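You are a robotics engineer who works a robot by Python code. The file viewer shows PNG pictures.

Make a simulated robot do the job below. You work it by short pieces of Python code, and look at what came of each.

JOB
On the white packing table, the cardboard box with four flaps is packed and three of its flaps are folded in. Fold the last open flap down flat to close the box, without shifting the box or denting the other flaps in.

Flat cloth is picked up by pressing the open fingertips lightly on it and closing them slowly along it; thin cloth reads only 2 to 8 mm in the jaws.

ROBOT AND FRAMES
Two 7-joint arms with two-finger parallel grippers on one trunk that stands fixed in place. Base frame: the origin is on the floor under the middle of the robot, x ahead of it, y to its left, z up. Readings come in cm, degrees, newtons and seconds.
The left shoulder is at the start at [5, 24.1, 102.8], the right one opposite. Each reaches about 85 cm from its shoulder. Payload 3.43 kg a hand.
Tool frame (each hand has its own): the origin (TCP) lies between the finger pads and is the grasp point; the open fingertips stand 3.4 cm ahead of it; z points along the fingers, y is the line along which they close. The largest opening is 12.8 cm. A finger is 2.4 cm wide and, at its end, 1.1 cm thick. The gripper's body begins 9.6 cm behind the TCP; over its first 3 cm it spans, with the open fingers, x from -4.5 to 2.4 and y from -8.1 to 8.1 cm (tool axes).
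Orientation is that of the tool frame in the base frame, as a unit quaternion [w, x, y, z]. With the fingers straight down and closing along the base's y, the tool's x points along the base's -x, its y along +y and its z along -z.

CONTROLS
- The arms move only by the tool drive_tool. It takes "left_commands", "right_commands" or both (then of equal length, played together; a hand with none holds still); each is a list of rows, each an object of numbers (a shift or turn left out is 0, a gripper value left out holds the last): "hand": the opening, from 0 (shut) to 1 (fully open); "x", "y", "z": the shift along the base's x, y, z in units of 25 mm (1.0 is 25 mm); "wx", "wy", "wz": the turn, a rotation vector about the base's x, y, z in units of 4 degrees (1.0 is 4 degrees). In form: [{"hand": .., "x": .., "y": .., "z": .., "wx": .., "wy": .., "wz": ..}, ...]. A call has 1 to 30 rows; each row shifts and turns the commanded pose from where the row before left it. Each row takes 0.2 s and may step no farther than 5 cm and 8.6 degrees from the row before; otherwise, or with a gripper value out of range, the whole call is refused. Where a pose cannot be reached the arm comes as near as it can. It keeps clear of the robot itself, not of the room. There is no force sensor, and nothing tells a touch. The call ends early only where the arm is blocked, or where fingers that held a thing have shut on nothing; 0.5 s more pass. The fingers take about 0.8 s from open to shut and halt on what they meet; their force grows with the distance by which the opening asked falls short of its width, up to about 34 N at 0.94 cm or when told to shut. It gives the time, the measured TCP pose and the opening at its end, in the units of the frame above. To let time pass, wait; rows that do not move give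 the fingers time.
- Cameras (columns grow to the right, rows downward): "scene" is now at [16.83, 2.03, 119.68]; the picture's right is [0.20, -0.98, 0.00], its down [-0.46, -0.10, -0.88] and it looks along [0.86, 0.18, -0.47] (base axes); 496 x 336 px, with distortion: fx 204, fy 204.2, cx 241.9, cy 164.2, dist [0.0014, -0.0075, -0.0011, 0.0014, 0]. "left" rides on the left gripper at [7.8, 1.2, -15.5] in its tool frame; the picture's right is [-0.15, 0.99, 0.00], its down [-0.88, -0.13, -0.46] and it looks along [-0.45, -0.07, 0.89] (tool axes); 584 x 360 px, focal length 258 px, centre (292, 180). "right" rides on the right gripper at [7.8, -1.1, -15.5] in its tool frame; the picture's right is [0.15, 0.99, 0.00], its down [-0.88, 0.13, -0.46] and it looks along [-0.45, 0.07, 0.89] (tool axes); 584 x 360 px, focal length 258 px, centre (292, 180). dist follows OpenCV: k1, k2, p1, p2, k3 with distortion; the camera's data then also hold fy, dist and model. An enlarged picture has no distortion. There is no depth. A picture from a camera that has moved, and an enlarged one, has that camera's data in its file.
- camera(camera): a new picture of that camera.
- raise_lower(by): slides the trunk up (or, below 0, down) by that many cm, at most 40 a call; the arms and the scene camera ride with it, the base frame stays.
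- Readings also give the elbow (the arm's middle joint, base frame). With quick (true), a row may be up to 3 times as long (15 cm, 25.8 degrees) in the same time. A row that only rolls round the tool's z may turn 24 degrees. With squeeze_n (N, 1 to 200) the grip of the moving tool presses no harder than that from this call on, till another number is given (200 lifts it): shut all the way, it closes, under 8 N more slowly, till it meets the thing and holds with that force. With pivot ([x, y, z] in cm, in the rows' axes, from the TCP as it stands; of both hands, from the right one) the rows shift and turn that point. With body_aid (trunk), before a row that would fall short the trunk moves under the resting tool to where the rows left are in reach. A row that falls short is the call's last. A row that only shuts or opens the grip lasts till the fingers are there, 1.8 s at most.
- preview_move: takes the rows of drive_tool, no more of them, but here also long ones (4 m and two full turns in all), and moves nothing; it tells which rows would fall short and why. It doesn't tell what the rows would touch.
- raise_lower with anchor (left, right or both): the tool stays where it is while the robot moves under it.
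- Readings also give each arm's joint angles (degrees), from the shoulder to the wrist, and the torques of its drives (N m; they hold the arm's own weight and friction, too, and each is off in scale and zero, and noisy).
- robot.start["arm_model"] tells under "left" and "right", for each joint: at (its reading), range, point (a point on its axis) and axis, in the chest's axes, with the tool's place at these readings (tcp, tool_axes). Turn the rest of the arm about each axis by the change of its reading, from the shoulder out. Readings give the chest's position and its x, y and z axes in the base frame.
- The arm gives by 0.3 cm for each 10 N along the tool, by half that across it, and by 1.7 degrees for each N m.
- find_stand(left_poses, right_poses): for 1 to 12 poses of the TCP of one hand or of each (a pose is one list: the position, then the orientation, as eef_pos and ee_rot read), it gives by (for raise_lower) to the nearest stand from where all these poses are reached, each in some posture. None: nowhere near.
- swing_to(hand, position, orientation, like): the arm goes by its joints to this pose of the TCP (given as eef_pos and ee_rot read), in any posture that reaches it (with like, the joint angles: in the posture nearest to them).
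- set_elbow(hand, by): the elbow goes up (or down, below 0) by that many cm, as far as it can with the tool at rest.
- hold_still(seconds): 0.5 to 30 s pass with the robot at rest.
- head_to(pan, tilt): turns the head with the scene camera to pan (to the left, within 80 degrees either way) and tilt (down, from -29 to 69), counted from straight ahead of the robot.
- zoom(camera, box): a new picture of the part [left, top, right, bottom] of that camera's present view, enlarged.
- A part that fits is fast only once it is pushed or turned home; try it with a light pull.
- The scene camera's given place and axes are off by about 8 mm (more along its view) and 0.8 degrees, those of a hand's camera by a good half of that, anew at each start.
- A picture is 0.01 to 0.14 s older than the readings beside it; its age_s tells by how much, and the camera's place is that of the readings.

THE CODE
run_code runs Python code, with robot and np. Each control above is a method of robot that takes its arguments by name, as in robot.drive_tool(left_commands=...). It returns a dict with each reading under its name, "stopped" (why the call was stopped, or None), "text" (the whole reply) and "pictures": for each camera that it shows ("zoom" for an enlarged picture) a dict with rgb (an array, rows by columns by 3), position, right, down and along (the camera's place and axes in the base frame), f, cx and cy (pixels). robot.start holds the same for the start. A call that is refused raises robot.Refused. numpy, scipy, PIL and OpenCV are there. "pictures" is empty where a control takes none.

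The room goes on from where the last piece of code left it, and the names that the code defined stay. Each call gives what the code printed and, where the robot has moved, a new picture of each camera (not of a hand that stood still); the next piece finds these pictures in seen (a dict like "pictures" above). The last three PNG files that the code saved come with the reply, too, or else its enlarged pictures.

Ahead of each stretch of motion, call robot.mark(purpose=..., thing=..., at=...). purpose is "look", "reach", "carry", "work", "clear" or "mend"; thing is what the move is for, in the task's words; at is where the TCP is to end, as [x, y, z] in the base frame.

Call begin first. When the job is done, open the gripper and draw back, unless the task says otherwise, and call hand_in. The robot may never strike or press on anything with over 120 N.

Request:
begin()

```text
The code runs in /workdir/runs/start0.
time: 0.0
left_eef_pos: [51.65, 24.06, 98.15]
left_ee_rot: [0.0, 0.0, 1.0, 0.0]
left_opening: 12.8
left_joint angles: [102.2, 36.5, -73.6, 76.8, -85.3, 115.2, -137.2]
left_joint torques: [9.88, -1.09, 5.32, -0.26, 0.0, 0.05, -0.01]
left_elbow: [30.31, 40.91, 108.64]
right_eef_pos: [44.13, 0.27, 98.19]
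right_ee_rot: [0.0, 0.0, 1.0, 0.0]
right_opening: 12.83
right_joint angles: [104.9, 7.4, -74.5, 78.3, -78.4, 109.7, -105.1]
right_joint torques: [19.69, 0.62, 2.85, -0.52, 0.25, -0.05, 0.05]
right_elbow: [34.79, -26.02, 111.36]
trunk travel left (down, up): [-20.0, 20.2]
chest position: [0.1, -0.03, 102.73]
chest axes: [[1.0, 0.0, 0.0], [0.0, 1.0, 0.0], [0.0, 0.0, 1.0]]
head pan, tilt: [11.7, 28.1]
at 0 s; pictures: scene, right, left
```

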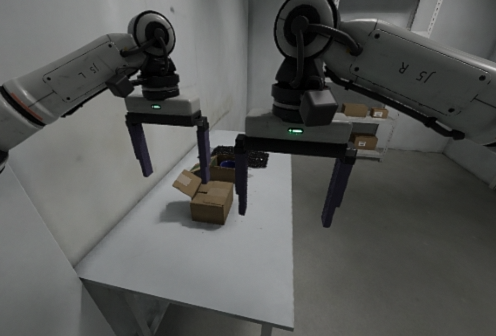

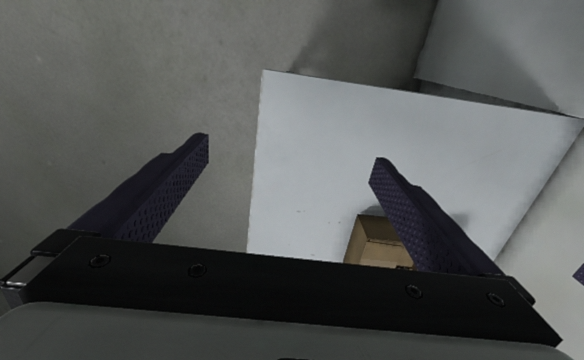

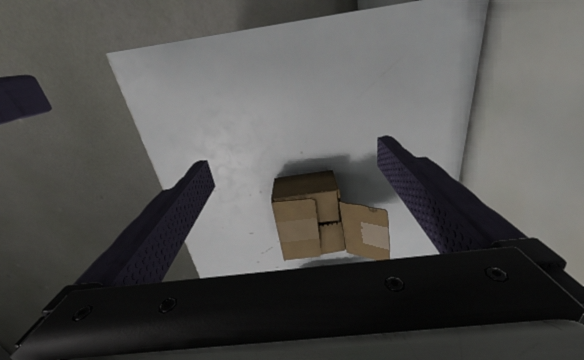

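```python
import json
print(robot.start.keys())
for k,v in robot.start['pictures'].items():
    print(k,{a:b for a,b in v.items() if a!='rgb'})
print(robot.start['arm_model'])
zs=robot.zoom(camera='scene',box=[160,140,280,240])
zl=robot.zoom(camera='left',box=[255,150,415,280])
zr=robot.zoom(camera='right',box=[320,190,480,290])
for z in (zs,zl,zr):
    print({a:(b if a!='rgb' else b.shape) for a,b in z['pictures']['zoom'].items()})
```

```text
dict_keys(['stopped', 'text', 'time', 'left_eef_pos', 'left_ee_rot', 'left_opening', 'left_joint angles', 'left_joint torques', 'left_elbow', 'right_eef_pos', 'right_ee_rot', 'right_opening', 'right_joint angles', 'right_joint torques', 'right_elbow', 'trunk travel left (down, up)', 'chest position', 'chest axes', 'head pan, tilt', 'pictures', 'arm_model'])
scene {'position': array([ 16.83,   2.03, 119.68]), 'right': array([ 0.2026, -0.9793,  0.    ]), 'down': array([-0.4605, -0.0953, -0.8825]), 'along': array([ 0.8642,  0.1788, -0.4703]), 'f': 204.0, 'cx': 241.9, 'cy': 164.2, 'fy': 204.2, 'dist': array([ 0.0014, -0.0075, -0.0011,  0.0014,  0.    ]), 'model': 'radial', 'age_s': 0.034}
right {'position': array([ 36.35,  -0.82, 113.67]), 'right': array([-1.446e-01,  9.895e-01,  3.000e-04]), 'down': array([0.8808, 0.1285, 0.4557]), 'along': array([ 0.4508,  0.0661, -0.8901]), 'f': 258.2, 'cx': 292.0, 'cy': 180.0, 'age_s': 0.029}
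left {'position': array([ 43.98,  25.39, 113.85]), 'right': array([1.472e-01, 9.891e-01, 5.000e-04]), 'down': array([ 0.8805, -0.1312,  0.4555]), 'along': array([ 0.4506, -0.0666, -0.8903]), 'f': 258.2, 'cx': 292.0, 'cy': 180.0, 'age_s': 0.026}
{'left': {'at': [102.18, 36.55, -73.57, 76.81, -85.27, 115.16, -137.25], 'range': [[-66.0, 170.0], [-23.0, 147.0], [-147.0, 147.0], [2.0, 144.0], [-164.0, 164.0], [-115.0, 115.0], [-172.0, 172.0]], 'point': [[5.0, 17.68, 0.0], [5.0, 24.12, 0.0], [12.3, 29.65, 1.58], [30.34, 41.03, 6.05], [38.02, 36.65, 10.28], [51.58, 24.11, 18.95], [51.58, 24.11, 13.45]], 'axis': [[0.0, -1.0, 0.0], [-0.2109, 0.0, 0.9775], [-0.7853, -0.5955, -0.1695], [0.367, -0.2273, -0.902], [-0.6646, 0.6144, -0.4252], [0.6788, 0.7343, -0.0002], [0.0001, 0.0001, 1.0]], 'slides': [False, False, False, False, False, False, False], 'tcp': [51.58, 24.11, -4.65], 'tool_axes': [[-1.0, 0.0001, 0.0001], [0.0001, 1.0, -0.0001], [-0.0001, -0.0001, -1.0]]}, 'right': {'at': [104.87, 7.41, -74.46, 78.29, -78.38, 109.66, -105.09], 'range': [[-66.0, 170.0], [-23.0, 147.0], [-147.0, 147.0], [2.0, 144.0], [-164.0, 164.0], [-115.0, 115.0], [-172.0, 172.0]], 'point': [[5.0, -17.67, 0.0], [5.0, -24.11, 0.0], [13.91, -25.32, 2.37], [34.81, -26.2, 8.47], [39.02, -18.12, 12.08], [44.02, 0.43, 18.94], [44.02, 0.43, 13.44]], 'axis': [[0.0, -1.0, 0.0], [0.2566, 0.0, -0.9665], [0.9584, -0.129, 0.2545], [-0.2806, -0.2657, 0.9223], [0.2449, 0.9093, 0.3365], [-0.9655, 0.2602, -0.0005], [0.0005, 0.0, -1.0]], 'slides': [False, False, False, False, False, False, False], 'tcp': [44.03, 0.43, -4.66], 'tool_axes': [[-1.0, 0.0, -0.0005], [0.0, 1.0, 0.0], [0.0005, 0.0, -1.0]]}}
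{'position': array([ 16.83,   2.03, 119.68]), 'right': array([ 0.2026, -0.9793,  0.    ]), 'down': array([-0.4605, -0.0953, -0.8825]), 'along': array([ 0.8642,  0.1788, -0.4703]), 'f': 673.7, 'cx': 320.8, 'cy': 79.9, 'age_s': 0.034, 'rgb': (331, 496, 3)}
{'position': array([ 43.98,  25.39, 113.85]), 'right': array([1.472e-01, 9.891e-01, 5.000e-04]), 'down': array([ 0.8805, -0.1312,  0.4555]), 'along': array([ 0.4506, -0.0666, -0.8903]), 'f': 715.1, 'cx': 172.9, 'cy': 83.1, 'age_s': 0.026, 'rgb': (360, 584, 3)}
{'position': array([ 36.35,  -0.82, 113.67]), 'right': array([-1.446e-01,  9.895e-01,  3.000e-04]), 'down': array([0.8808, 0.1285, 0.4557]), 'along': array([ 0.4508,  0.0661, -0.8901]), 'f': 929.6, 'cx': -96.8, 'cy': -36.0, 'age_s': 0.029, 'rgb': (360, 584, 3)}
at 0 s; pictures: 002_zoom.png, 003_zoom.png, 004_zoom.png
```

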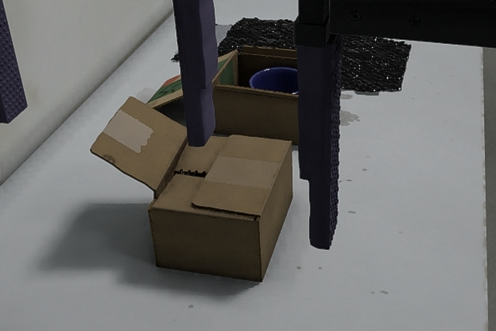

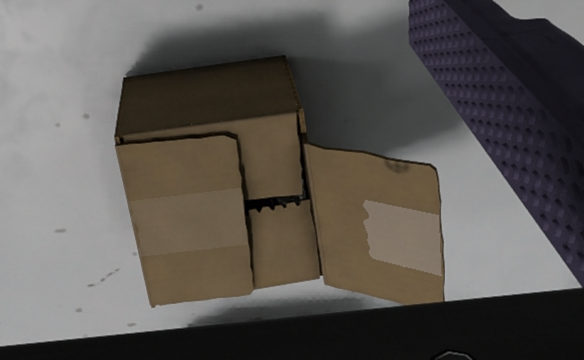

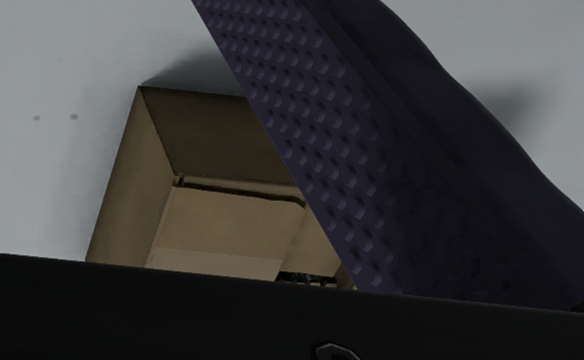

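```python
from PIL import Image
import cv2
def Z(cam,box,name=None,scale=2):
    p=robot.zoom(camera=cam,box=box)['pictures']['zoom']
    if name:
        im=Image.fromarray(p['rgb'])
        a=np.asarray(im.resize((im.width*scale,im.height*scale),Image.BICUBIC)).astype(float)
        a=255*(a/255)**0.65
        Image.fromarray(a.astype(np.uint8)).save(name)
    p['scale']=scale
    return p
S=Z('scene',[165,160,255,230],'s.png')
L=Z('left',[265,162,400,268],'l.png')
Rr=Z('right',[335,205,435,275],'r.png')
for p in (S,L,Rr): print({a:(b if a!='rgb' else b.shape) for a,b in p.items()})
```

```text
{'position': array([ 16.83,   2.03, 119.68]), 'right': array([ 0.2026, -0.9793,  0.    ]), 'down': array([-0.4605, -0.0953, -0.8825]), 'along': array([ 0.8642,  0.1788, -0.4703]), 'f': 962.4, 'cx': 399.1, 'cy': 19.6, 'age_s': 0.034, 'rgb': (331, 496, 3), 'scale': 2}
{'position': array([ 43.98,  25.39, 113.85]), 'right': array([1.472e-01, 9.891e-01, 5.000e-04]), 'down': array([ 0.8805, -0.1312,  0.4555]), 'along': array([ 0.4506, -0.0666, -0.8903]), 'f': 877.0, 'cx': 154.5, 'cy': 61.1, 'age_s': 0.026, 'rgb': (360, 584, 3), 'scale': 2}
{'position': array([ 36.35,  -0.82, 113.67]), 'right': array([-1.446e-01,  9.895e-01,  3.000e-04]), 'down': array([0.8808, 0.1285, 0.4557]), 'along': array([ 0.4508,  0.0661, -0.8901]), 'f': 1328.0, 'cx': -186.3, 'cy': -128.6, 'age_s': 0.029, 'rgb': (360, 584, 3), 'scale': 2}
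at 0 s; pictures: s.png, l.png, r.png
```

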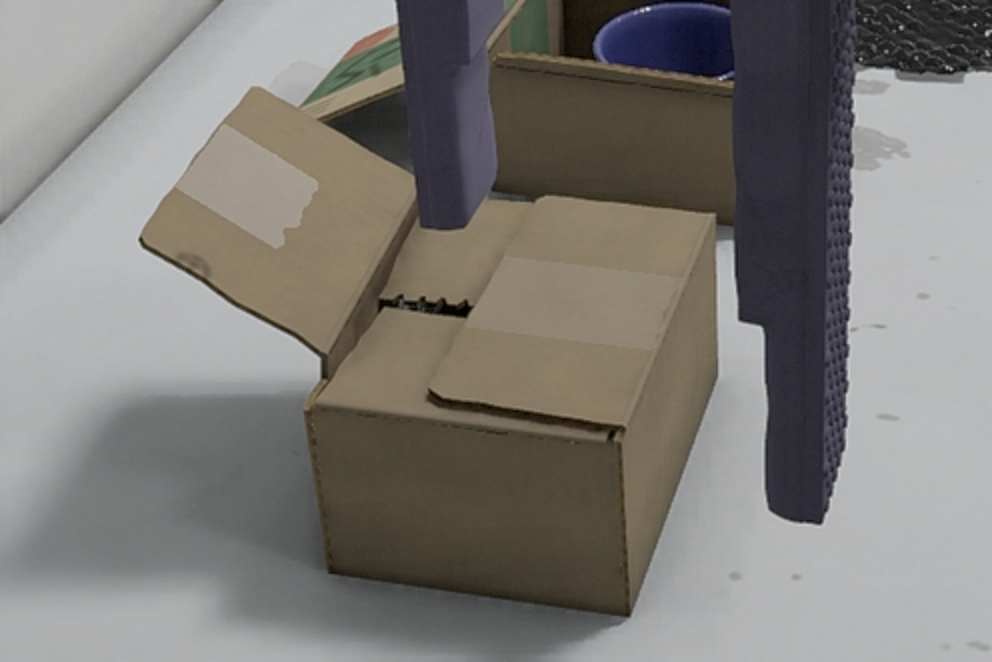

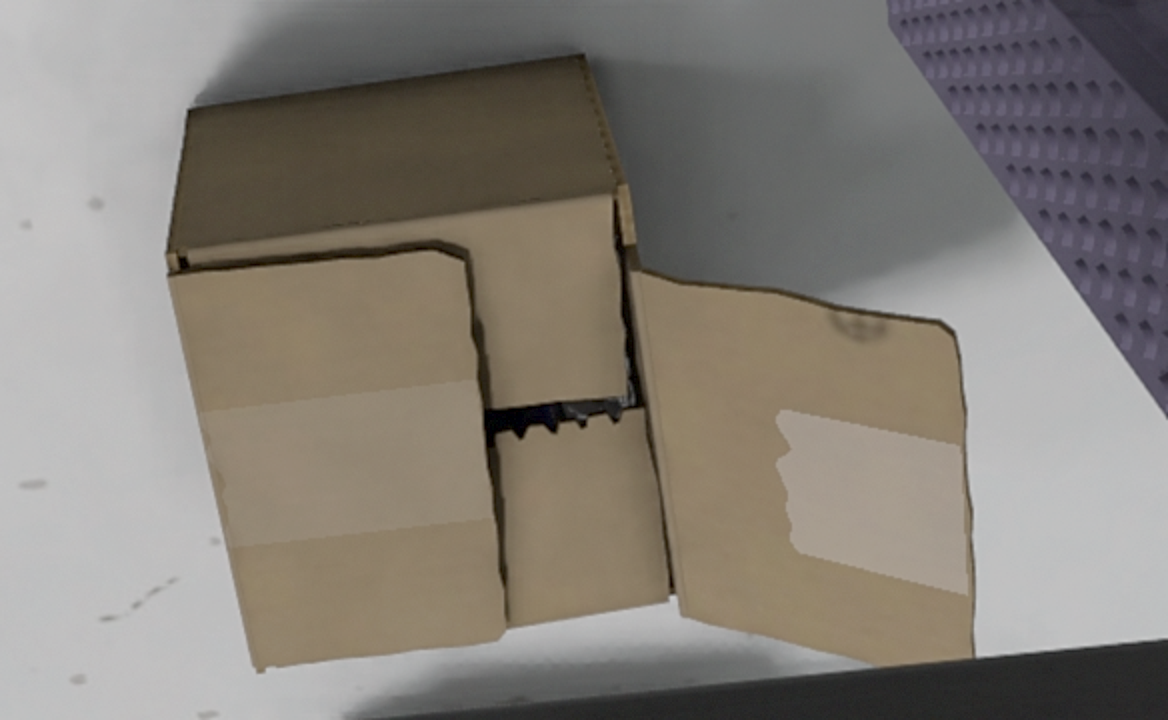

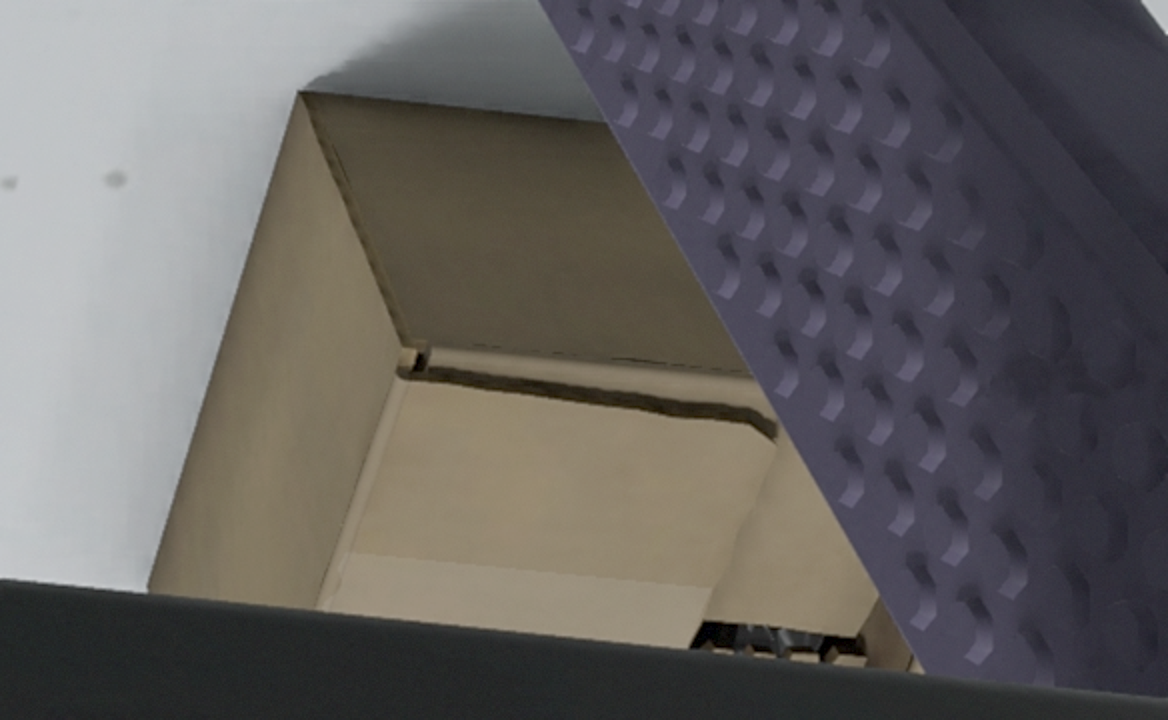

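```python
def ray(p,uv):
    s=p.get('scale',1)
    u=(uv[0]+0.5)/s-0.5; v=(uv[1]+0.5)/s-0.5
    d=p['along']+p['right']*(u-p['cx'])/p['f']+p['down']*(v-p['cy'])/p.get('fy',p['f'])
    return np.array(p['position'],float),d/np.linalg.norm(d)
def tri(*obs):
    A=np.zeros((3,3));b=np.zeros(3);rs=[ray(p,uv) for p,uv in obs]
    for o,d in rs:
        M=np.eye(3)-np.outer(d,d);A+=M;b+=M@o
    X=np.linalg.solve(A,b)
    return X,[round(float(np.linalg.norm(np.cross(X-o,d))),2) for o,d in rs]
def proj(p,X):
    d=np.array(X,float)-p['position'];s=p.get('scale',1)
    z=d@p['along']
    return np.array([(p['cx']+p['f']*(d@p['right'])/z+0.5)*s-0.5,(p['cy']+p.get('fy',p['f'])*(d@p['down'])/z+0.5)*s-0.5])
pts={
'bot near right':[(S,(630,616)),(L,(189,108)),(Rr,(301,92))],
'bot near left':[(S,(329,572)),(L,(584,55))],
'top near right':[(S,(622,438)),(L,(168,254)),(Rr,(403,349))],
'top near left':[(S,(305,408)),(L,(627,184))],
'top far right':[(S,(716,214)),(L,(257,671))],
'closed flap near hinge':[(S,(624,427)),(L,(169,275)),(Rr,(400,379))],
'closed flap near tip':[(S,(429,390)),(L,(466,263)),(Rr,(776,442))],
'closed flap far tip':[(S,(538,198)),(L,(505,633))],
'tape near tip':[(S,(464,323)),(L,(476,380)),(Rr,(713,588))],
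'tape far tip':[(S,(502,257)),(L,(493,518))],
'hinge near':[(S,(326,355)),(L,(638,270))],
'hinge far':[(S,(415,178)),(L,(682,615))],
'open tip near':[(S,(139,238)),(L,(957,335))],
'open tape near':[(S,(175,188)),(L,(961,446))],
'open tape far':[(S,(224,124)),(L,(968,595))],
'open tape in near':[(S,(278,248)),(L,(781,410))],
'open tape in far':[(S,(318,181)),(L,(797,551))],
'spot1':[(S,(735,576)),(L,(96,204)),(Rr,(115,179))],
'spot2':[(S,(797,577)),(L,(26,224)),(Rr,(9,183))],
}
P={}
for k,o in pts.items():
    X,e=tri(*o);P[k]=X;print(k,X.round(2),e)
    if len(o)==3: print('    LR',tri(*o[1:])[0].round(2),'SL',tri(*o[:2])[0].round(2))
```

```text
bot near right [66.39 18.34 67.55] [0.61, 0.14, 0.7]
    LR [66.94 18.31 66.05] SL [66.04 18.54 68.53]
bot near left [65.9  30.01 68.66] [0.04, 0.04]
top near right [66.4  18.31 75.79] [0.63, 0.13, 0.69]
    LR [66.9  18.29 74.58] SL [66.03 18.49 76.7 ]
top near left [65.82 29.96 76.38] [0.07, 0.07]
top far right [79.7  18.53 77.01] [0.16, 0.16]
closed flap near hinge [66.86 18.32 76.01] [0.58, 0.09, 0.64]
    LR [67.33 18.26 74.93] SL [66.46 18.49 76.88]
closed flap near tip [67.64 25.83 75.78] [0.59, 0.14, 0.72]
    LR [68.16 25.97 74.63] SL [67.24 25.84 76.74]
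closed flap far tip [78.71 25.61 77.55] [0.08, 0.08]
tape near tip [71.02 25.69 76.2 ] [0.68, 0.11, 0.79]
    LR [71.7  25.83 74.91] SL [70.38 25.69 77.37]
tape far tip [74.78 25.72 77.37] [0.02, 0.02]
hinge near [67.81 29.97 77.19] [0.08, 0.08]
hinge far [77.74 30.32 78.56] [0.01, 0.01]
open tip near [67.65 36.34 81.52] [0.01, 0.01]
open tape near [70.47 36.38 81.85] [0.01, 0.01]
open tape far [74.75 36.55 82.06] [0.0, 0.0]
open tape in near [70.78 32.86 79.45] [0.05, 0.05]
open tape in far [74.91 33.08 79.8 ] [0.04, 0.04]
spot1 [69.14 14.99 67.58] [0.63, 0.13, 0.73]
    LR [69.78 14.85 66.08] SL [68.73 15.26 68.58]
spot2 [69.52 12.73 67.62] [0.62, 0.14, 0.7]
    LR [70.14 12.54 66.17] SL [69.14 13.02 68.55]
at 0 s; pictures: none, as the robot has not moved
```

```python
S2=Z('scene',[110,100,380,280],'s2.png',scale=3)
def save(p,name,scale=2,g=0.65):
    im=Image.fromarray(p['rgb'])
    a=np.asarray(im.resize((im.width*scale,im.height*scale),Image.BICUBIC)).astype(float)
    Image.fromarray((255*(a/255)**g).astype(np.uint8)).save(name)
    q=dict(p);q['scale']=scale;return q
L0=save(robot.start['pictures']['left'],'l0.png')
R0=save(robot.start['pictures']['right'],'r0.png')
S0=dict(robot.start['pictures']['scene'])
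def onz(p,uv,z):
    o,d=ray(p,uv);return o+d*(z-o[2])/d[2]
for uv in [(79,273),(293,329),(200,143),(291,160),(140,205)]:
    print(uv,onz(S0,uv,67.8).round(1))
```

```text
(79, 273) [42.  52.2 67.8]
(293, 329) [40.7 -4.3 67.8]
(200, 143) [136.1  55.4  67.8]
(291, 160) [122.7  -4.3  67.8]
(140, 205) [70.7 54.1 67.8]
at 0 s; pictures: s2.png, l0.png, r0.png
```

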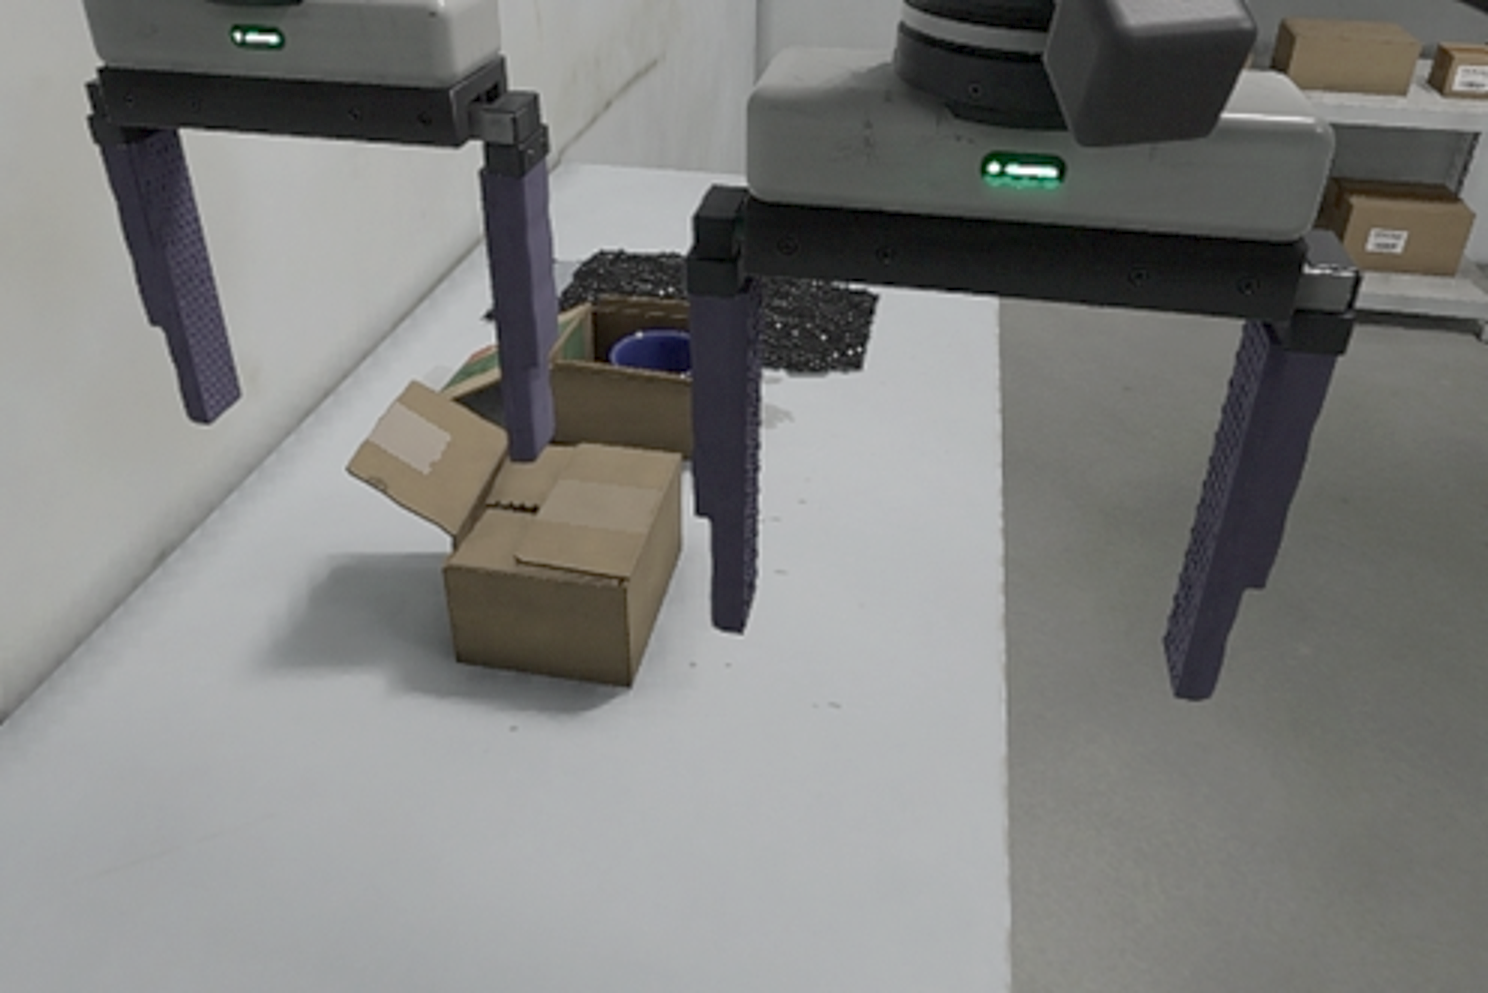

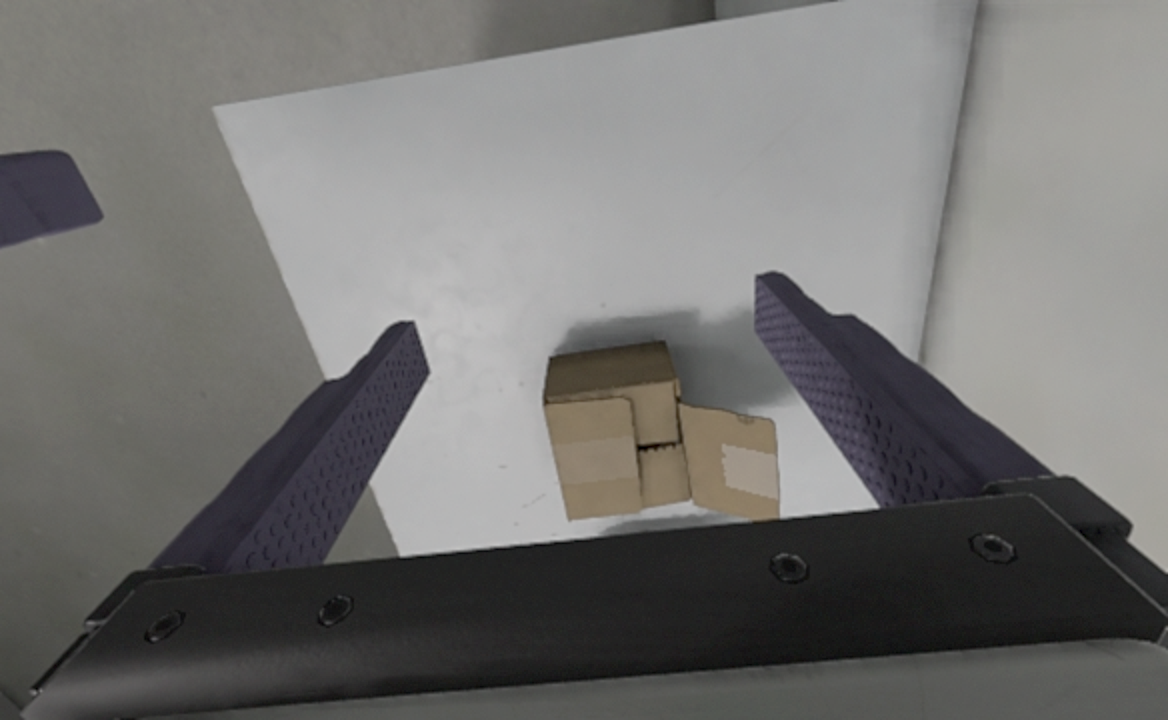

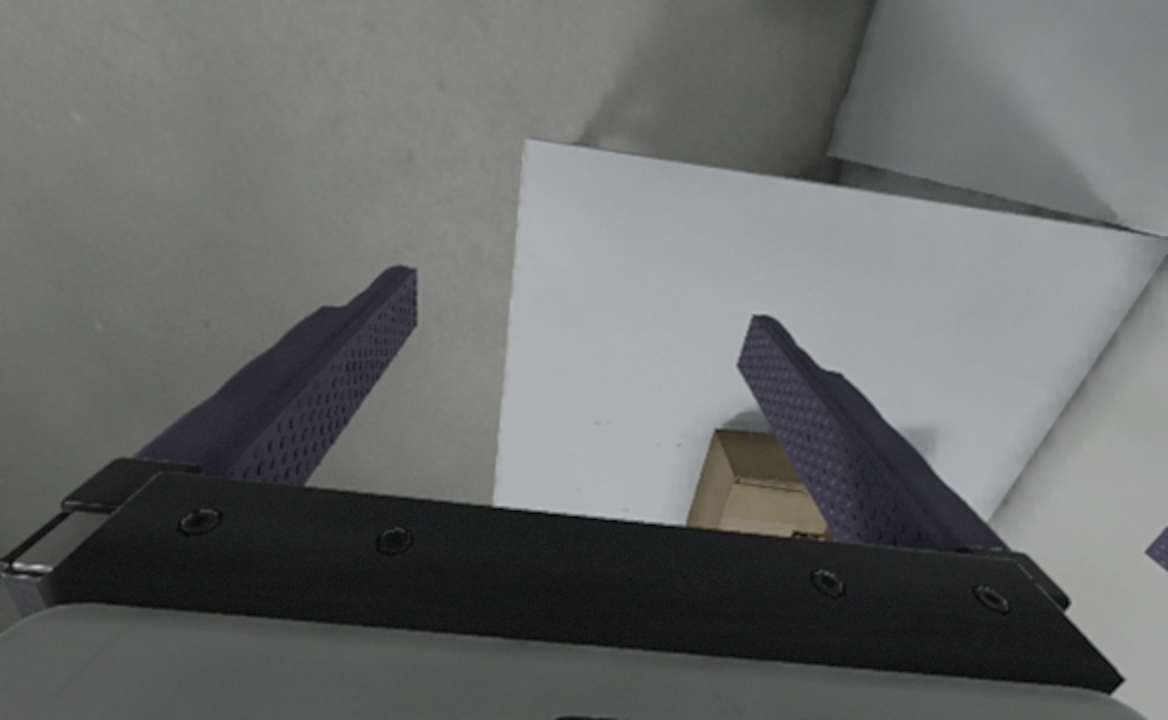

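```python
from scipy.spatial.transform import Rotation as Rot
from scipy.optimize import least_squares
def q2R(q): return Rot.from_quat([q[1],q[2],q[3],q[0]])
def R2q(R):
    q=R.as_quat();return [float(q[3]),float(q[0]),float(q[1]),float(q[2])]
for p in (S,S2,S0): p['cam']='scene'
for p in (L,L0): p['cam']='left'
for p in (Rr,R0): p['cam']='right'
S3=Z('scene',[50,245,110,295],'s3.png');S3['cam']='scene'
S4=Z('scene',[265,296,325,336],'s4.png');S4['cam']='scene'
S5=Z('scene',[120,135,260,225],'s5.png',scale=3);S5['cam']='scene'
```

```text
at 0 s; pictures: s3.png, s4.png, s5.png
```

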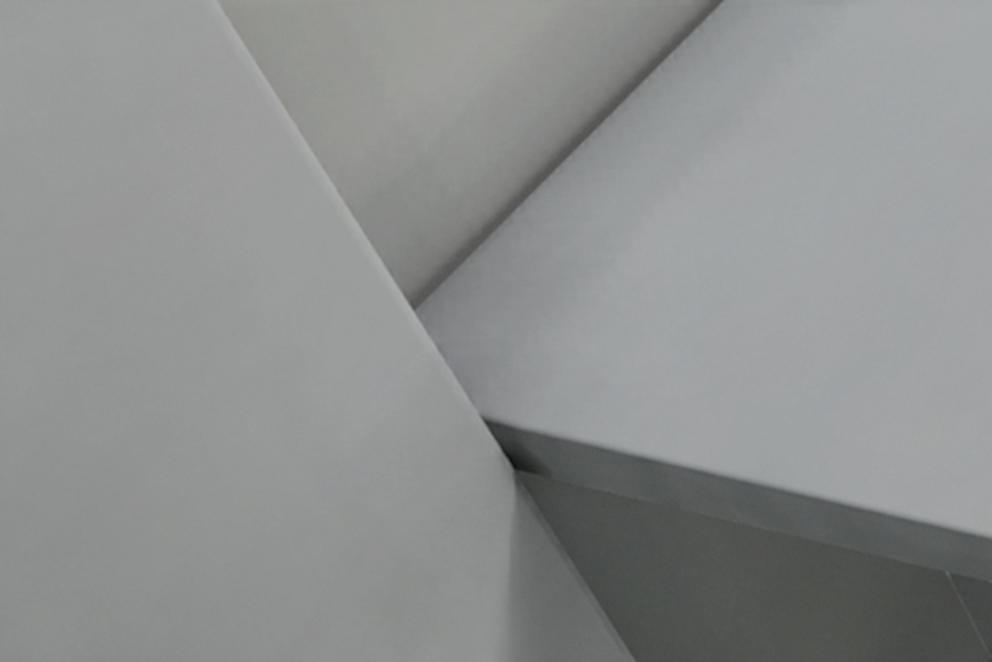

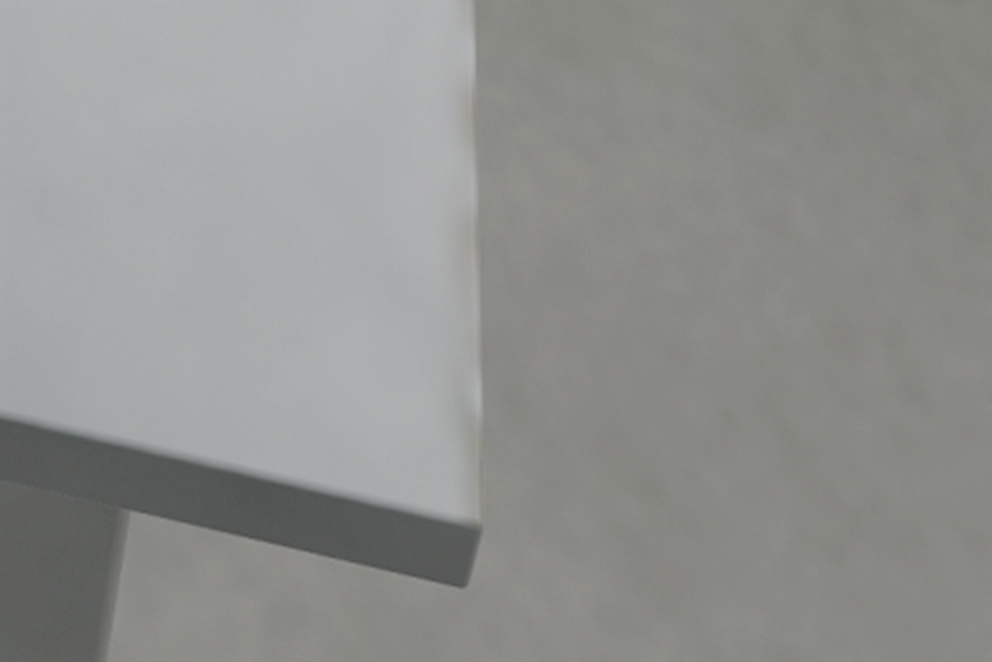

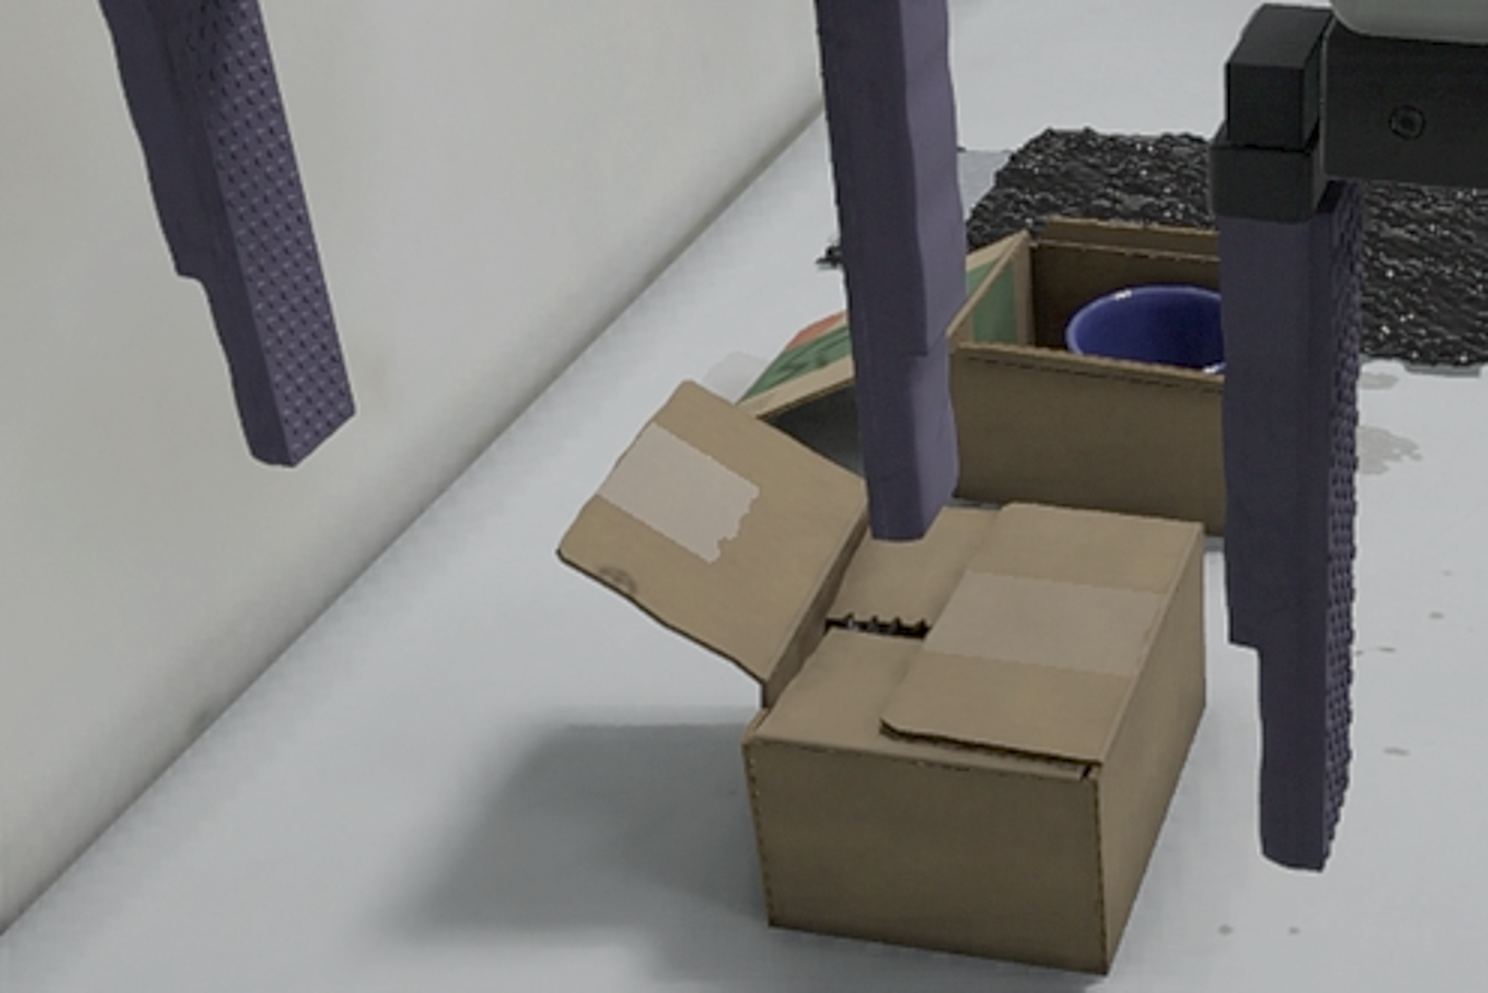

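```python
st=robot.start
def toolpt(r,hand,v): return np.array(r[hand+'_eef_pos'])+q2R(r[hand+'_ee_rot']).apply(v)
cams=['scene','left','right']
def corr(p,x):
    i=cams.index(p['cam']);e=x[6*i:6*i+6]
    M=np.array([p['right'],p['down'],p['along']]).T
    M2=M@Rot.from_rotvec(np.radians(e[3:])).as_matrix()
    q=dict(p);q['position']=p['position']+M@e[:3];q['right'],q['down'],q['along']=M2.T
    return q
pts['table corner']=[(S4,(482,523)),(L0,(213,106)),(R0,(526,139))]
pts['spot3']=[(S2,(514,728)),(L0,(603,305))]
# (picture, pixel, readings, hand, sx, sy)
fing=[(L0,(413,321),st,'left',1,-1),(L0,(429,373),st,'left',-1,-1),(L0,(755,277),st,'left',1,1),(L0,(755,329),st,'left',-1,1),
(R0,(416,269),st,'right',1,-1),(R0,(417,323),st,'right',-1,-1),(R0,(753,316),st,'right',1,1),(R0,(738,365),st,'right',-1,1),
(S5,(293,465),st,'left',1,1),(S5,(355,412),st,'left',-1,1),(S5,(872,538),st,'left',1,-1),(S5,(1323,870),st,'right',1,1),
(S2,(1175,697),st,'right',1,-1),(S2,(1164,642),st,'right',-1,-1)]
tablepts=['bot near right','bot near left','spot1','spot2','spot3','table corner']
same_z=[('top near right','top near left'),('hinge near','hinge far'),('open tape near','open tape far'),('tape near tip','tape far tip'),('closed flap near hinge','top far right')]
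def BA(verbose=True):
    names=list(pts)
    x0=np.concatenate([np.zeros(18),[1.15,67.5]]+[tri(*pts[n])[0] for n in names])
    def res(x):
        r=[]
        for i,c in enumerate(cams):
            s=np.array([.5,.5,.8,.5,.5,.5]) if c=='scene' else np.array([.3,.3,.4,.3,.3,.3])
            r+=list(x[6*i:6*i+6]/s)
        r.append((x[18]-1.15)/0.1)
        X={n:x[20+3*j:23+3*j] for j,n in enumerate(names)}
        cache={}
        def C(p):
            if id(p) not in cache: cache[id(p)]=corr(p,x)
            return cache[id(p)]
        for n in names:
            for p,uv in pts[n]:
                r+=list((proj(C(p),X[n])-uv)/(p['f']*p['scale'])/0.002)
        for p,uv,rd,h,sx,sy in fing:
            r+=list((proj(C(p),toolpt(rd,h,[sx*x[18],sy*rd[h+'_opening']/2,3.4]))-uv)/(p['f']*p['scale'])/0.004)
        for n in tablepts: r.append((X[n][2]-x[19])/0.08)
        for a,b in same_z: r.append((X[a][2]-X[b][2])/0.3)
        return np.array(r)
    s=least_squares(res,x0,loss='soft_l1')
    cov=np.linalg.inv(s.jac.T@s.jac);sd=np.sqrt(np.diag(cov))
    X={n:s.x[20+3*j:23+3*j] for j,n in enumerate(names)}
    if verbose:
        print('cost',s.cost,len(s.fun));print(s.x[:18].reshape(3,6).round(2),s.x[18:20],sd[19])
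        for j,n in enumerate(names): print(n,X[n].round(2),sd[20+3*j:23+3*j].round(2))
    return s.x,X
xc,X=BA()
print(tri((corr(S3,xc),(515,470)),(corr(R0,xc),(830,155))))
print(tri((corr(S3,xc),(515,470)),(corr(R0,xc),(1120,222))))
S6=Z('scene',[0,130,200,336],'s6.png');S6['cam']='scene'
R6=Z('right',[380,0,584,140],'r6.png');R6['cam']='right'
```

```text
cost 12.916660113530458 158
[[-0.1  -0.08  0.08 -1.16  0.44 -0.11]
 [-0.14 -0.43  0.86  0.03 -0.12 -0.57]
 [-0.11 -0.03  0.38 -0.03  0.17  0.07]] [ 1.09385347 66.23423614] 0.39261884330542846
bot near right [66.57 18.19 66.24] [0.27 0.14 0.4 ]
bot near left [66.41 29.95 66.24] [0.29 0.2  0.4 ]
top near right [66.58 18.19 74.6 ] [0.25 0.11 0.32]
top near left [66.15 29.9  74.49] [0.29 0.17 0.38]
top far right [80.76 18.28 74.73] [0.46 0.16 0.42]
closed flap near hinge [67.02 18.18 74.87] [0.25 0.11 0.33]
closed flap near tip [67.69 25.71 74.76] [0.28 0.14 0.36]
closed flap far tip [79.99 25.58 75.01] [0.59 0.18 0.56]
tape near tip [71.17 25.6  75.03] [0.32 0.15 0.37]
tape far tip [75.77 25.64 75.03] [0.42 0.16 0.43]
hinge near [68.16 29.91 75.35] [0.38 0.18 0.48]
hinge far [79.46 30.56 75.58] [0.6  0.22 0.55]
open tip near [68.22 36.51 79.49] [0.42 0.26 0.48]
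open tape near [71.28 36.64 79.63] [0.48 0.27 0.49]
open tape far [75.92 36.94 79.61] [0.56 0.29 0.51]
open tape in near [71.54 33.   77.23] [0.47 0.22 0.52]
open tape in far [76.01 33.31 77.34] [0.58 0.25 0.57]
spot1 [69.39 14.81 66.23] [0.29 0.14 0.4 ]
spot2 [69.81 12.53 66.23] [0.3  0.14 0.4 ]
table corner [40.4  -5.13 66.21] [0.13 0.15 0.39]
spot3 [61.85 24.29 66.25] [0.24 0.16 0.4 ]
(array([30.65212999, 12.06886457, 99.835528  ]), [8.86, 8.86])
(array([39.73315255, 50.26811981, 65.28414957]), [0.46, 0.46])
at 0 s; pictures: s6.png, r6.png
```

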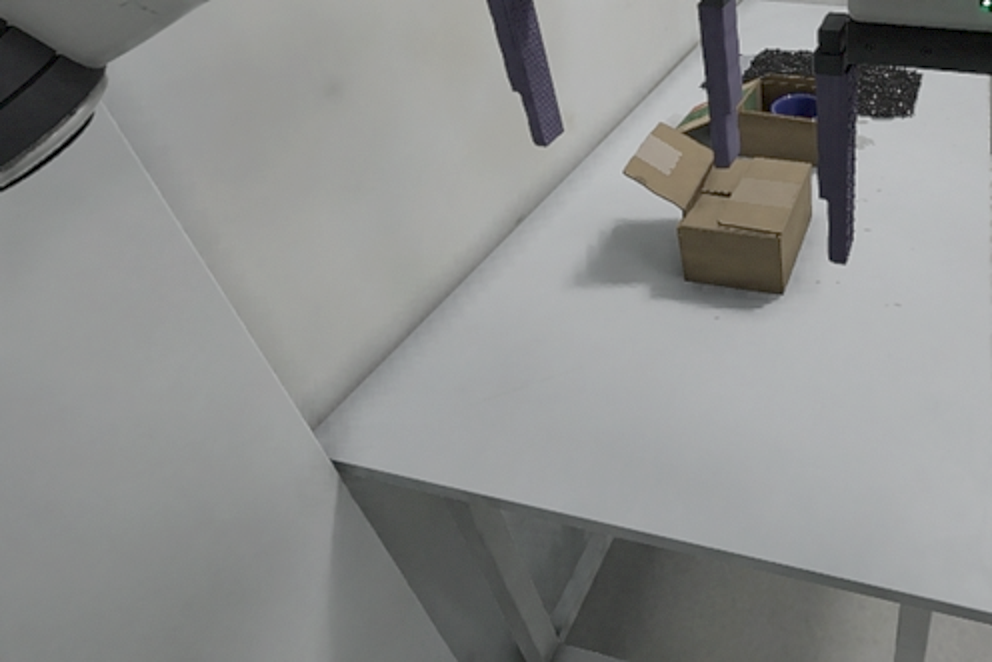

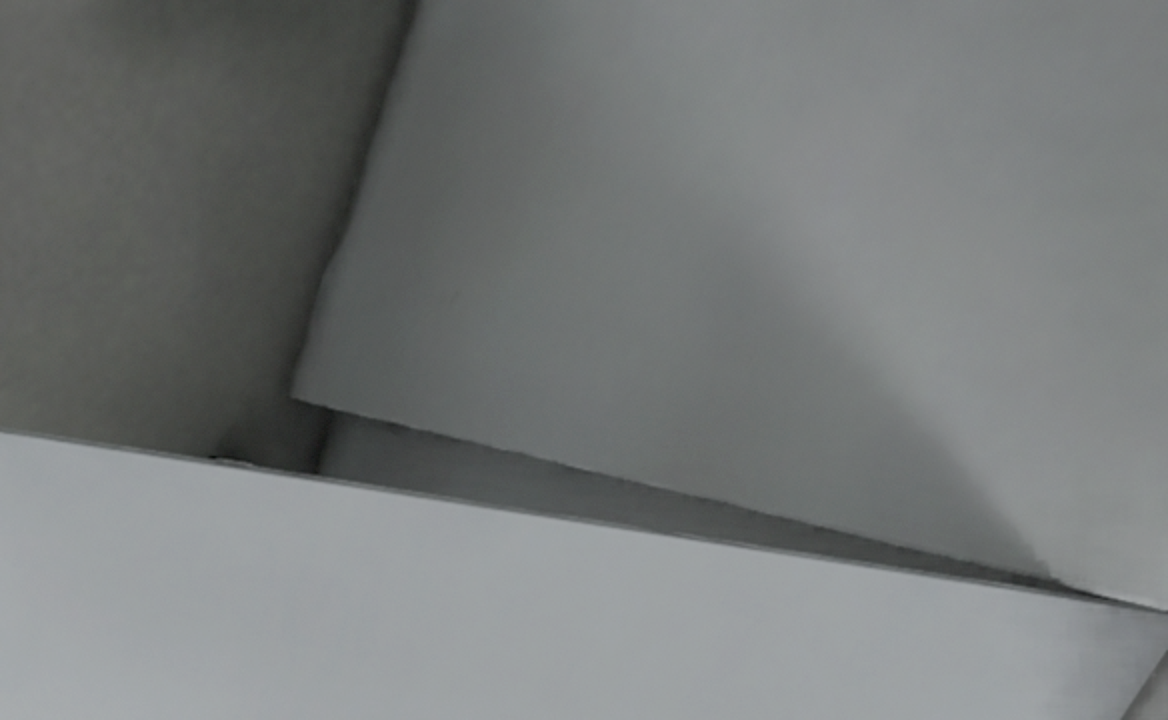

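```python
def ori(pitch,yaw,roll=0):
    # pitch: below horizontal; yaw about z (neg = pointing right); roll about base x afterwards
    R0_=q2R([0,0,1,0])
    return Rot.from_euler('x',roll,degrees=True)*Rot.from_euler('z',yaw,degrees=True)*Rot.from_euler('y',-(90-pitch),degrees=True)*R0_
def rows_from(p0,Ra,poses,hand=None):
    rows=[];p=np.array(p0,float);R=Ra
    for i,(q,Rq) in enumerate(poses):
        d=(np.array(q)-p)/2.5;w=np.degrees((Rq*R.inv()).as_rotvec())/4
        r=dict(x=float(d[0]),y=float(d[1]),z=float(d[2]),wx=float(w[0]),wy=float(w[1]),wz=float(w[2]))
        if hand is not None: r['hand']=float(hand[i] if hasattr(hand,'__len__') else hand)
        rows.append(r);p=np.array(q,float);R=Rq
    return rows
p0=np.array(st['left_eef_pos']);Rs=q2R(st['left_ee_rot'])
for pitch,yaw in [(45,-15),(60,-20)]:
    R=ori(pitch,yaw);tcp=np.array([72,38.5,77])-R.apply([0,0,3.4])
    r=robot.preview_move(left_commands=rows_from(p0,Rs,[(tcp,R)]))
    print({k:v for k,v in r.items() if k!='pictures'})
    print(robot.find_stand(left_poses=[list(map(float,tcp))+R2q(R)])['text'])
S7=Z('scene',[0,0,240,200],'s7.png');S7['cam']='scene'
print(onz(corr(R6,xc),(292,398),0), onz(corr(R6,xc),(415,0),0),onz(corr(L0,xc),(716,10),0))
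for uv in [(978,0),(920,355)]: print(onz(corr(L0,xc),uv,66.2))
for uv in [(415,305),(720,0)]: print(onz(corr(S3,xc),uv,66.2))
```

```text
{'stopped': None, 'text': 'left hand would fall short: row 1 (row 1: joint 7 at its end (1 is at the shoulder); short by 3.0 cm and 5.0 degrees; another posture of the arm reaches the last pose; with body_aid the robot looks for a place from which the rows are in reach)', 'left hand would fall short': 'row 1 (row 1: joint 7 at its end (1 is at the shoulder); short by 3.0 cm and 5.0 degrees; another posture of the arm reaches the last pose; with body_aid the robot looks for a place from which the rows are in reach)'}
by: 0.0
{'stopped': None, 'text': 'left hand would fall short: row 1 (row 1: joint 7 at its end (1 is at the shoulder); short by 9.5 cm and 11.0 degrees; another posture of the arm reaches the last pose; with body_aid the robot looks for a place from which the rows are in reach)', 'left hand would fall short': 'row 1 (row 1: joint 7 at its end (1 is at the shoulder); short by 9.5 cm and 11.0 degrees; another posture of the arm reaches the last pose; with body_aid the robot looks for a place from which the rows are in reach)'}
by: 0.0
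[39.93361323 50.40999253  0.        ] [13.48668768 49.6335261   0.        ] [33.29517763 50.25266694  0.        ]
[41.65898607 54.92307143 66.2       ]
[71.52875188 55.16028885 66.2       ]
[42.22908041 55.339822   66.2       ]
[50.36743076 55.28853324 66.2       ]
at 0 s; pictures: scene, s7.png
```

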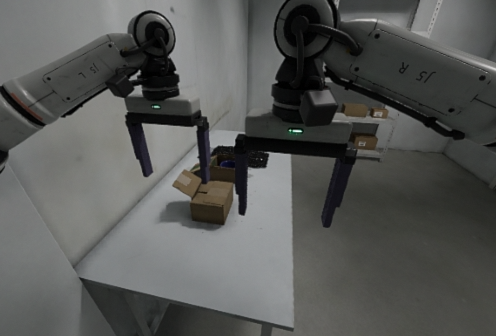

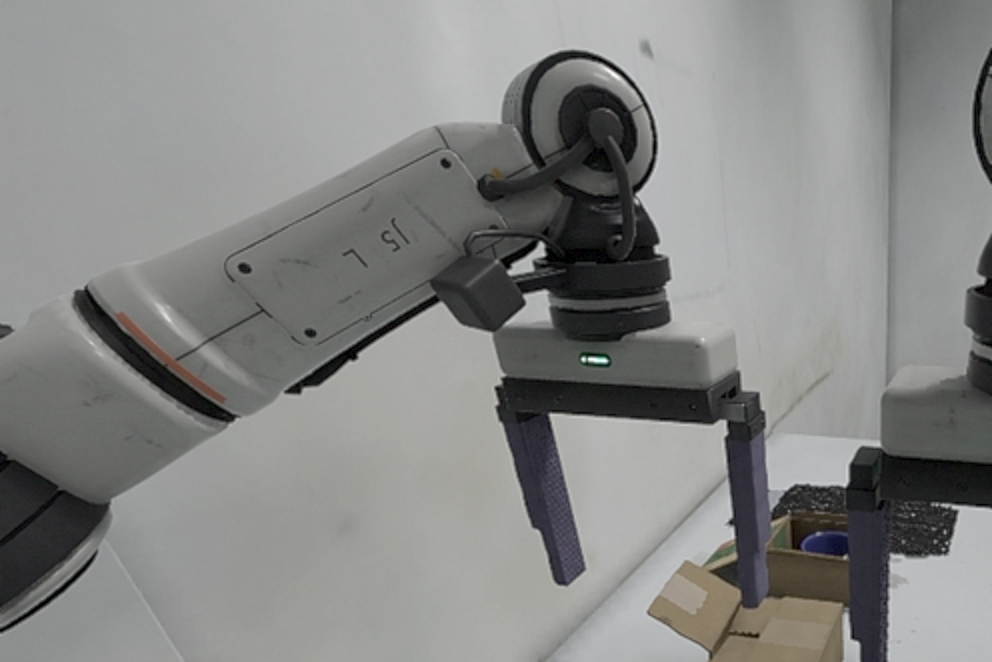

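```python
def orient(phi,lean=30):
    # tool x towards -y, leaning forward by lean; phi = finger's up direction in the y-z plane
    return Rot.from_euler('x',phi-90,degrees=True)*Rot.from_euler('y',-lean,degrees=True)*Rot.from_euler('z',90,degrees=True)*q2R([0,0,1,0])
print(orient(90).as_matrix().round(2))
CT=np.array([1.1,1.0,3.4])
def tcp_for(C,R): return np.array(C)-R.apply(CT)
sh=np.array([5.1,24.1,102.75])
def elbow_max(tcp,R):
    w=tcp-R.apply([0,0,23.6]);d=w-sh;D=np.linalg.norm(d);u=d/D
    a=(31.06**2-30.06**2+D*D)/(2*D);h=np.sqrt(max(31.06**2-a*a,0))
    return w.round(1),round(D,1),round((sh+a*u)[1]+h*np.sqrt(1-u[1]**2),1)
Rpre=orient(69);Cpre=np.array([74.0,36.3,75.1]);Tpre=tcp_for(Cpre,Rpre)
print(Tpre,elbow_max(Tpre,Rpre))
from scipy.spatial.transform import Slerp
def bez(Ps,t):
    Ps=[np.array(p,float) for p in Ps]
    while len(Ps)>1: Ps=[a+(b-a)*t for a,b in zip(Ps,Ps[1:])]
    return Ps[0]
N=20
sl=Slerp([0,1],Rot.concatenate([Rs,Rpre]))
ctrl=[p0,p0+np.array([9,2,-3]),Tpre-Rpre.apply([0,0,11])+np.array([2,-0.5,0]),Tpre]
def ease(t,a=0.2):
    v=1/(1-a)
    return v*t*t/(2*a) if t<a else (1-v*(1-t)**2/(2*a) if t>1-a else v*(t-a/2))
appr=[]
for i in range(1,N+1):
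    t=ease(i/N);appr.append((bez(ctrl,t),sl(ease(min(1,i/(N-3))))))
for T,R in appr: print(T.round(1),'C',(T+R.apply(CT)).round(1),elbow_max(T,R))
rows=rows_from(p0,Rs,appr,hand=[max(0,1-(i+1)/8) for i in range(N)])
print(max(np.linalg.norm([r['x'],r['y'],r['z']])*2.5 for r in rows),max(np.linalg.norm([r['wx'],r['wy'],r['wz']])*4 for r in rows))
print(robot.preview_move(left_commands=rows)['text'])
Rend=orient(94);Tend=tcp_for([73.6,24.8,75.7],Rend)
Rmid=orient(75);Tmid=tcp_for([73.6,30.4,81],Rmid)
print(elbow_max(Tmid,Rmid),elbow_max(Tend,Rend))
print(robot.preview_move(left_commands=rows_from(p0,Rs,appr+[(Tmid,Rmid),(Tend,Rend)]))['text'])
im=cv2.imread('s5.png')
def drawbox(im,p,T,R,xs,ys,zs,col):
    c=np.array([proj(corr(p,xc),T+R.apply([x,y,z])) for x in xs for y in ys for z in zs]).astype(np.int32)
    cv2.polylines(im,[cv2.convexHull(c)],True,col,2)
for T,R,col in [(Tend,Rend,(0,0,255)),(Tpre,Rpre,(0,255,0))]:
    drawbox(im,S5,T,R,[-4.5,2.4],[-7.5,7.5],[-9.6,-14],col);drawbox(im,S5,T,R,[-1.1,1.1],[-1.1,1.1],[-9.6,3.4],col)
cv2.imwrite('ov.png',im)
```

```text
[[-0.   -0.87  0.5 ]
 [-1.    0.    0.  ]
 [-0.   -0.5  -0.87]]
[73.1660254  38.56133199 77.92150031] (array([61.4, 45.9, 97. ]), np.float64(60.6), np.float64(38.9))
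[51.9 24.1 98.1] C [50.7 25.1 94.7] (array([ 51.8,  24.3, 121.7]), np.float64(50.4), np.float64(41.5))
[52.5 24.3 97.9] C [51.3 25.1 94.4] (array([ 52.3,  25. , 121.4]), np.float64(50.8), np.float64(41.5))
[53.5 24.7 97.4] C [52.4 25.3 94. ] (array([ 53.1,  26.2, 121. ]), np.float64(51.4), np.float64(41.7))
[55.  25.4 96.8] C [53.8 25.7 93.3] (array([ 54.1,  28. , 120.2]), np.float64(52.2), np.float64(42.0))
[56.7 26.4 95.9] C [55.5 26.3 92.4] (array([ 55.2,  30.1, 119.2]), np.float64(53.1), np.float64(42.2))
[58.3 27.6 95. ] C [57.2 27.2 91.5] (array([ 56.1,  32.3, 118. ]), np.float64(53.9), np.float64(42.5))
[59.9 28.9 93.9] C [58.9 28.2 90.4] (array([ 56.9,  34.4, 116.7]), np.float64(54.6), np.float64(42.8))
[61.5 30.3 92.8] C [60.6 29.3 89.3] (array([ 57.6,  36.6, 115.2]), np.float64(55.4), np.float64(43.1))
[63.  31.7 91.5] C [62.3 30.5 88.1] (array([ 58.1,  38.6, 113.6]), np.float64(56.0), np.float64(43.3))
[64.5 33.2 90.2] C [63.9 31.7 86.9] (array([ 58.5,  40.5, 111.9]), np.float64(56.6), np.float64(43.5))
[65.9 34.5 88.9] C [65.5 32.8 85.6] (array([ 58.8,  42.2, 110. ]), np.float64(57.2), np.float64(43.6))
[67.2 35.8 87.4] C [67.1 33.9 84.3] (array([ 59. ,  43.7, 108.1]), np.float64(57.6), np.float64(43.7))
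[68.4 36.9 85.9] C [68.6 34.8 82.9] (array([ 59.1,  44.8, 106.2]), np.float64(58.0), np.float64(43.7))
[69.6 37.8 84.4] C [70.  35.6 81.4] (array([ 59.2,  45.6, 104.1]), np.float64(58.2), np.float64(43.7))
[70.7 38.5 82.8] C [71.3 36.2 79.9] (array([ 59.5,  46. , 102.2]), np.float64(58.6), np.float64(43.3))
[71.6 38.9 81.2] C [72.4 36.6 78.4] (array([ 60. ,  46.2, 100.4]), np.float64(59.2), np.float64(42.4))
[72.3 38.9 79.8] C [73.2 36.7 77. ] (array([60.5, 46.2, 98.9]), np.float64(59.8), np.float64(41.2))
[72.8 38.8 78.8] C [73.7 36.5 75.9] (array([61. , 46.1, 97.8]), np.float64(60.3), np.float64(39.9))
[73.1 38.6 78.1] C [73.9 36.4 75.3] (array([61.3, 46. , 97.2]), np.float64(60.5), np.float64(39.1))
[73.2 38.6 77.9] C [74.  36.3 75.1] (array([61.4, 45.9, 97. ]), np.float64(60.6), np.float64(38.9))
2.4226389723222623 7.403010616040404
every row is in reach
(array([ 61. ,  37.6, 103.8]), np.float64(57.5), np.float64(41.1)) (array([61. , 24.2, 99.6]), np.float64(56.0), np.float64(36.5))
every row is in reach
at 0 s; pictures: scene, ov.png
```

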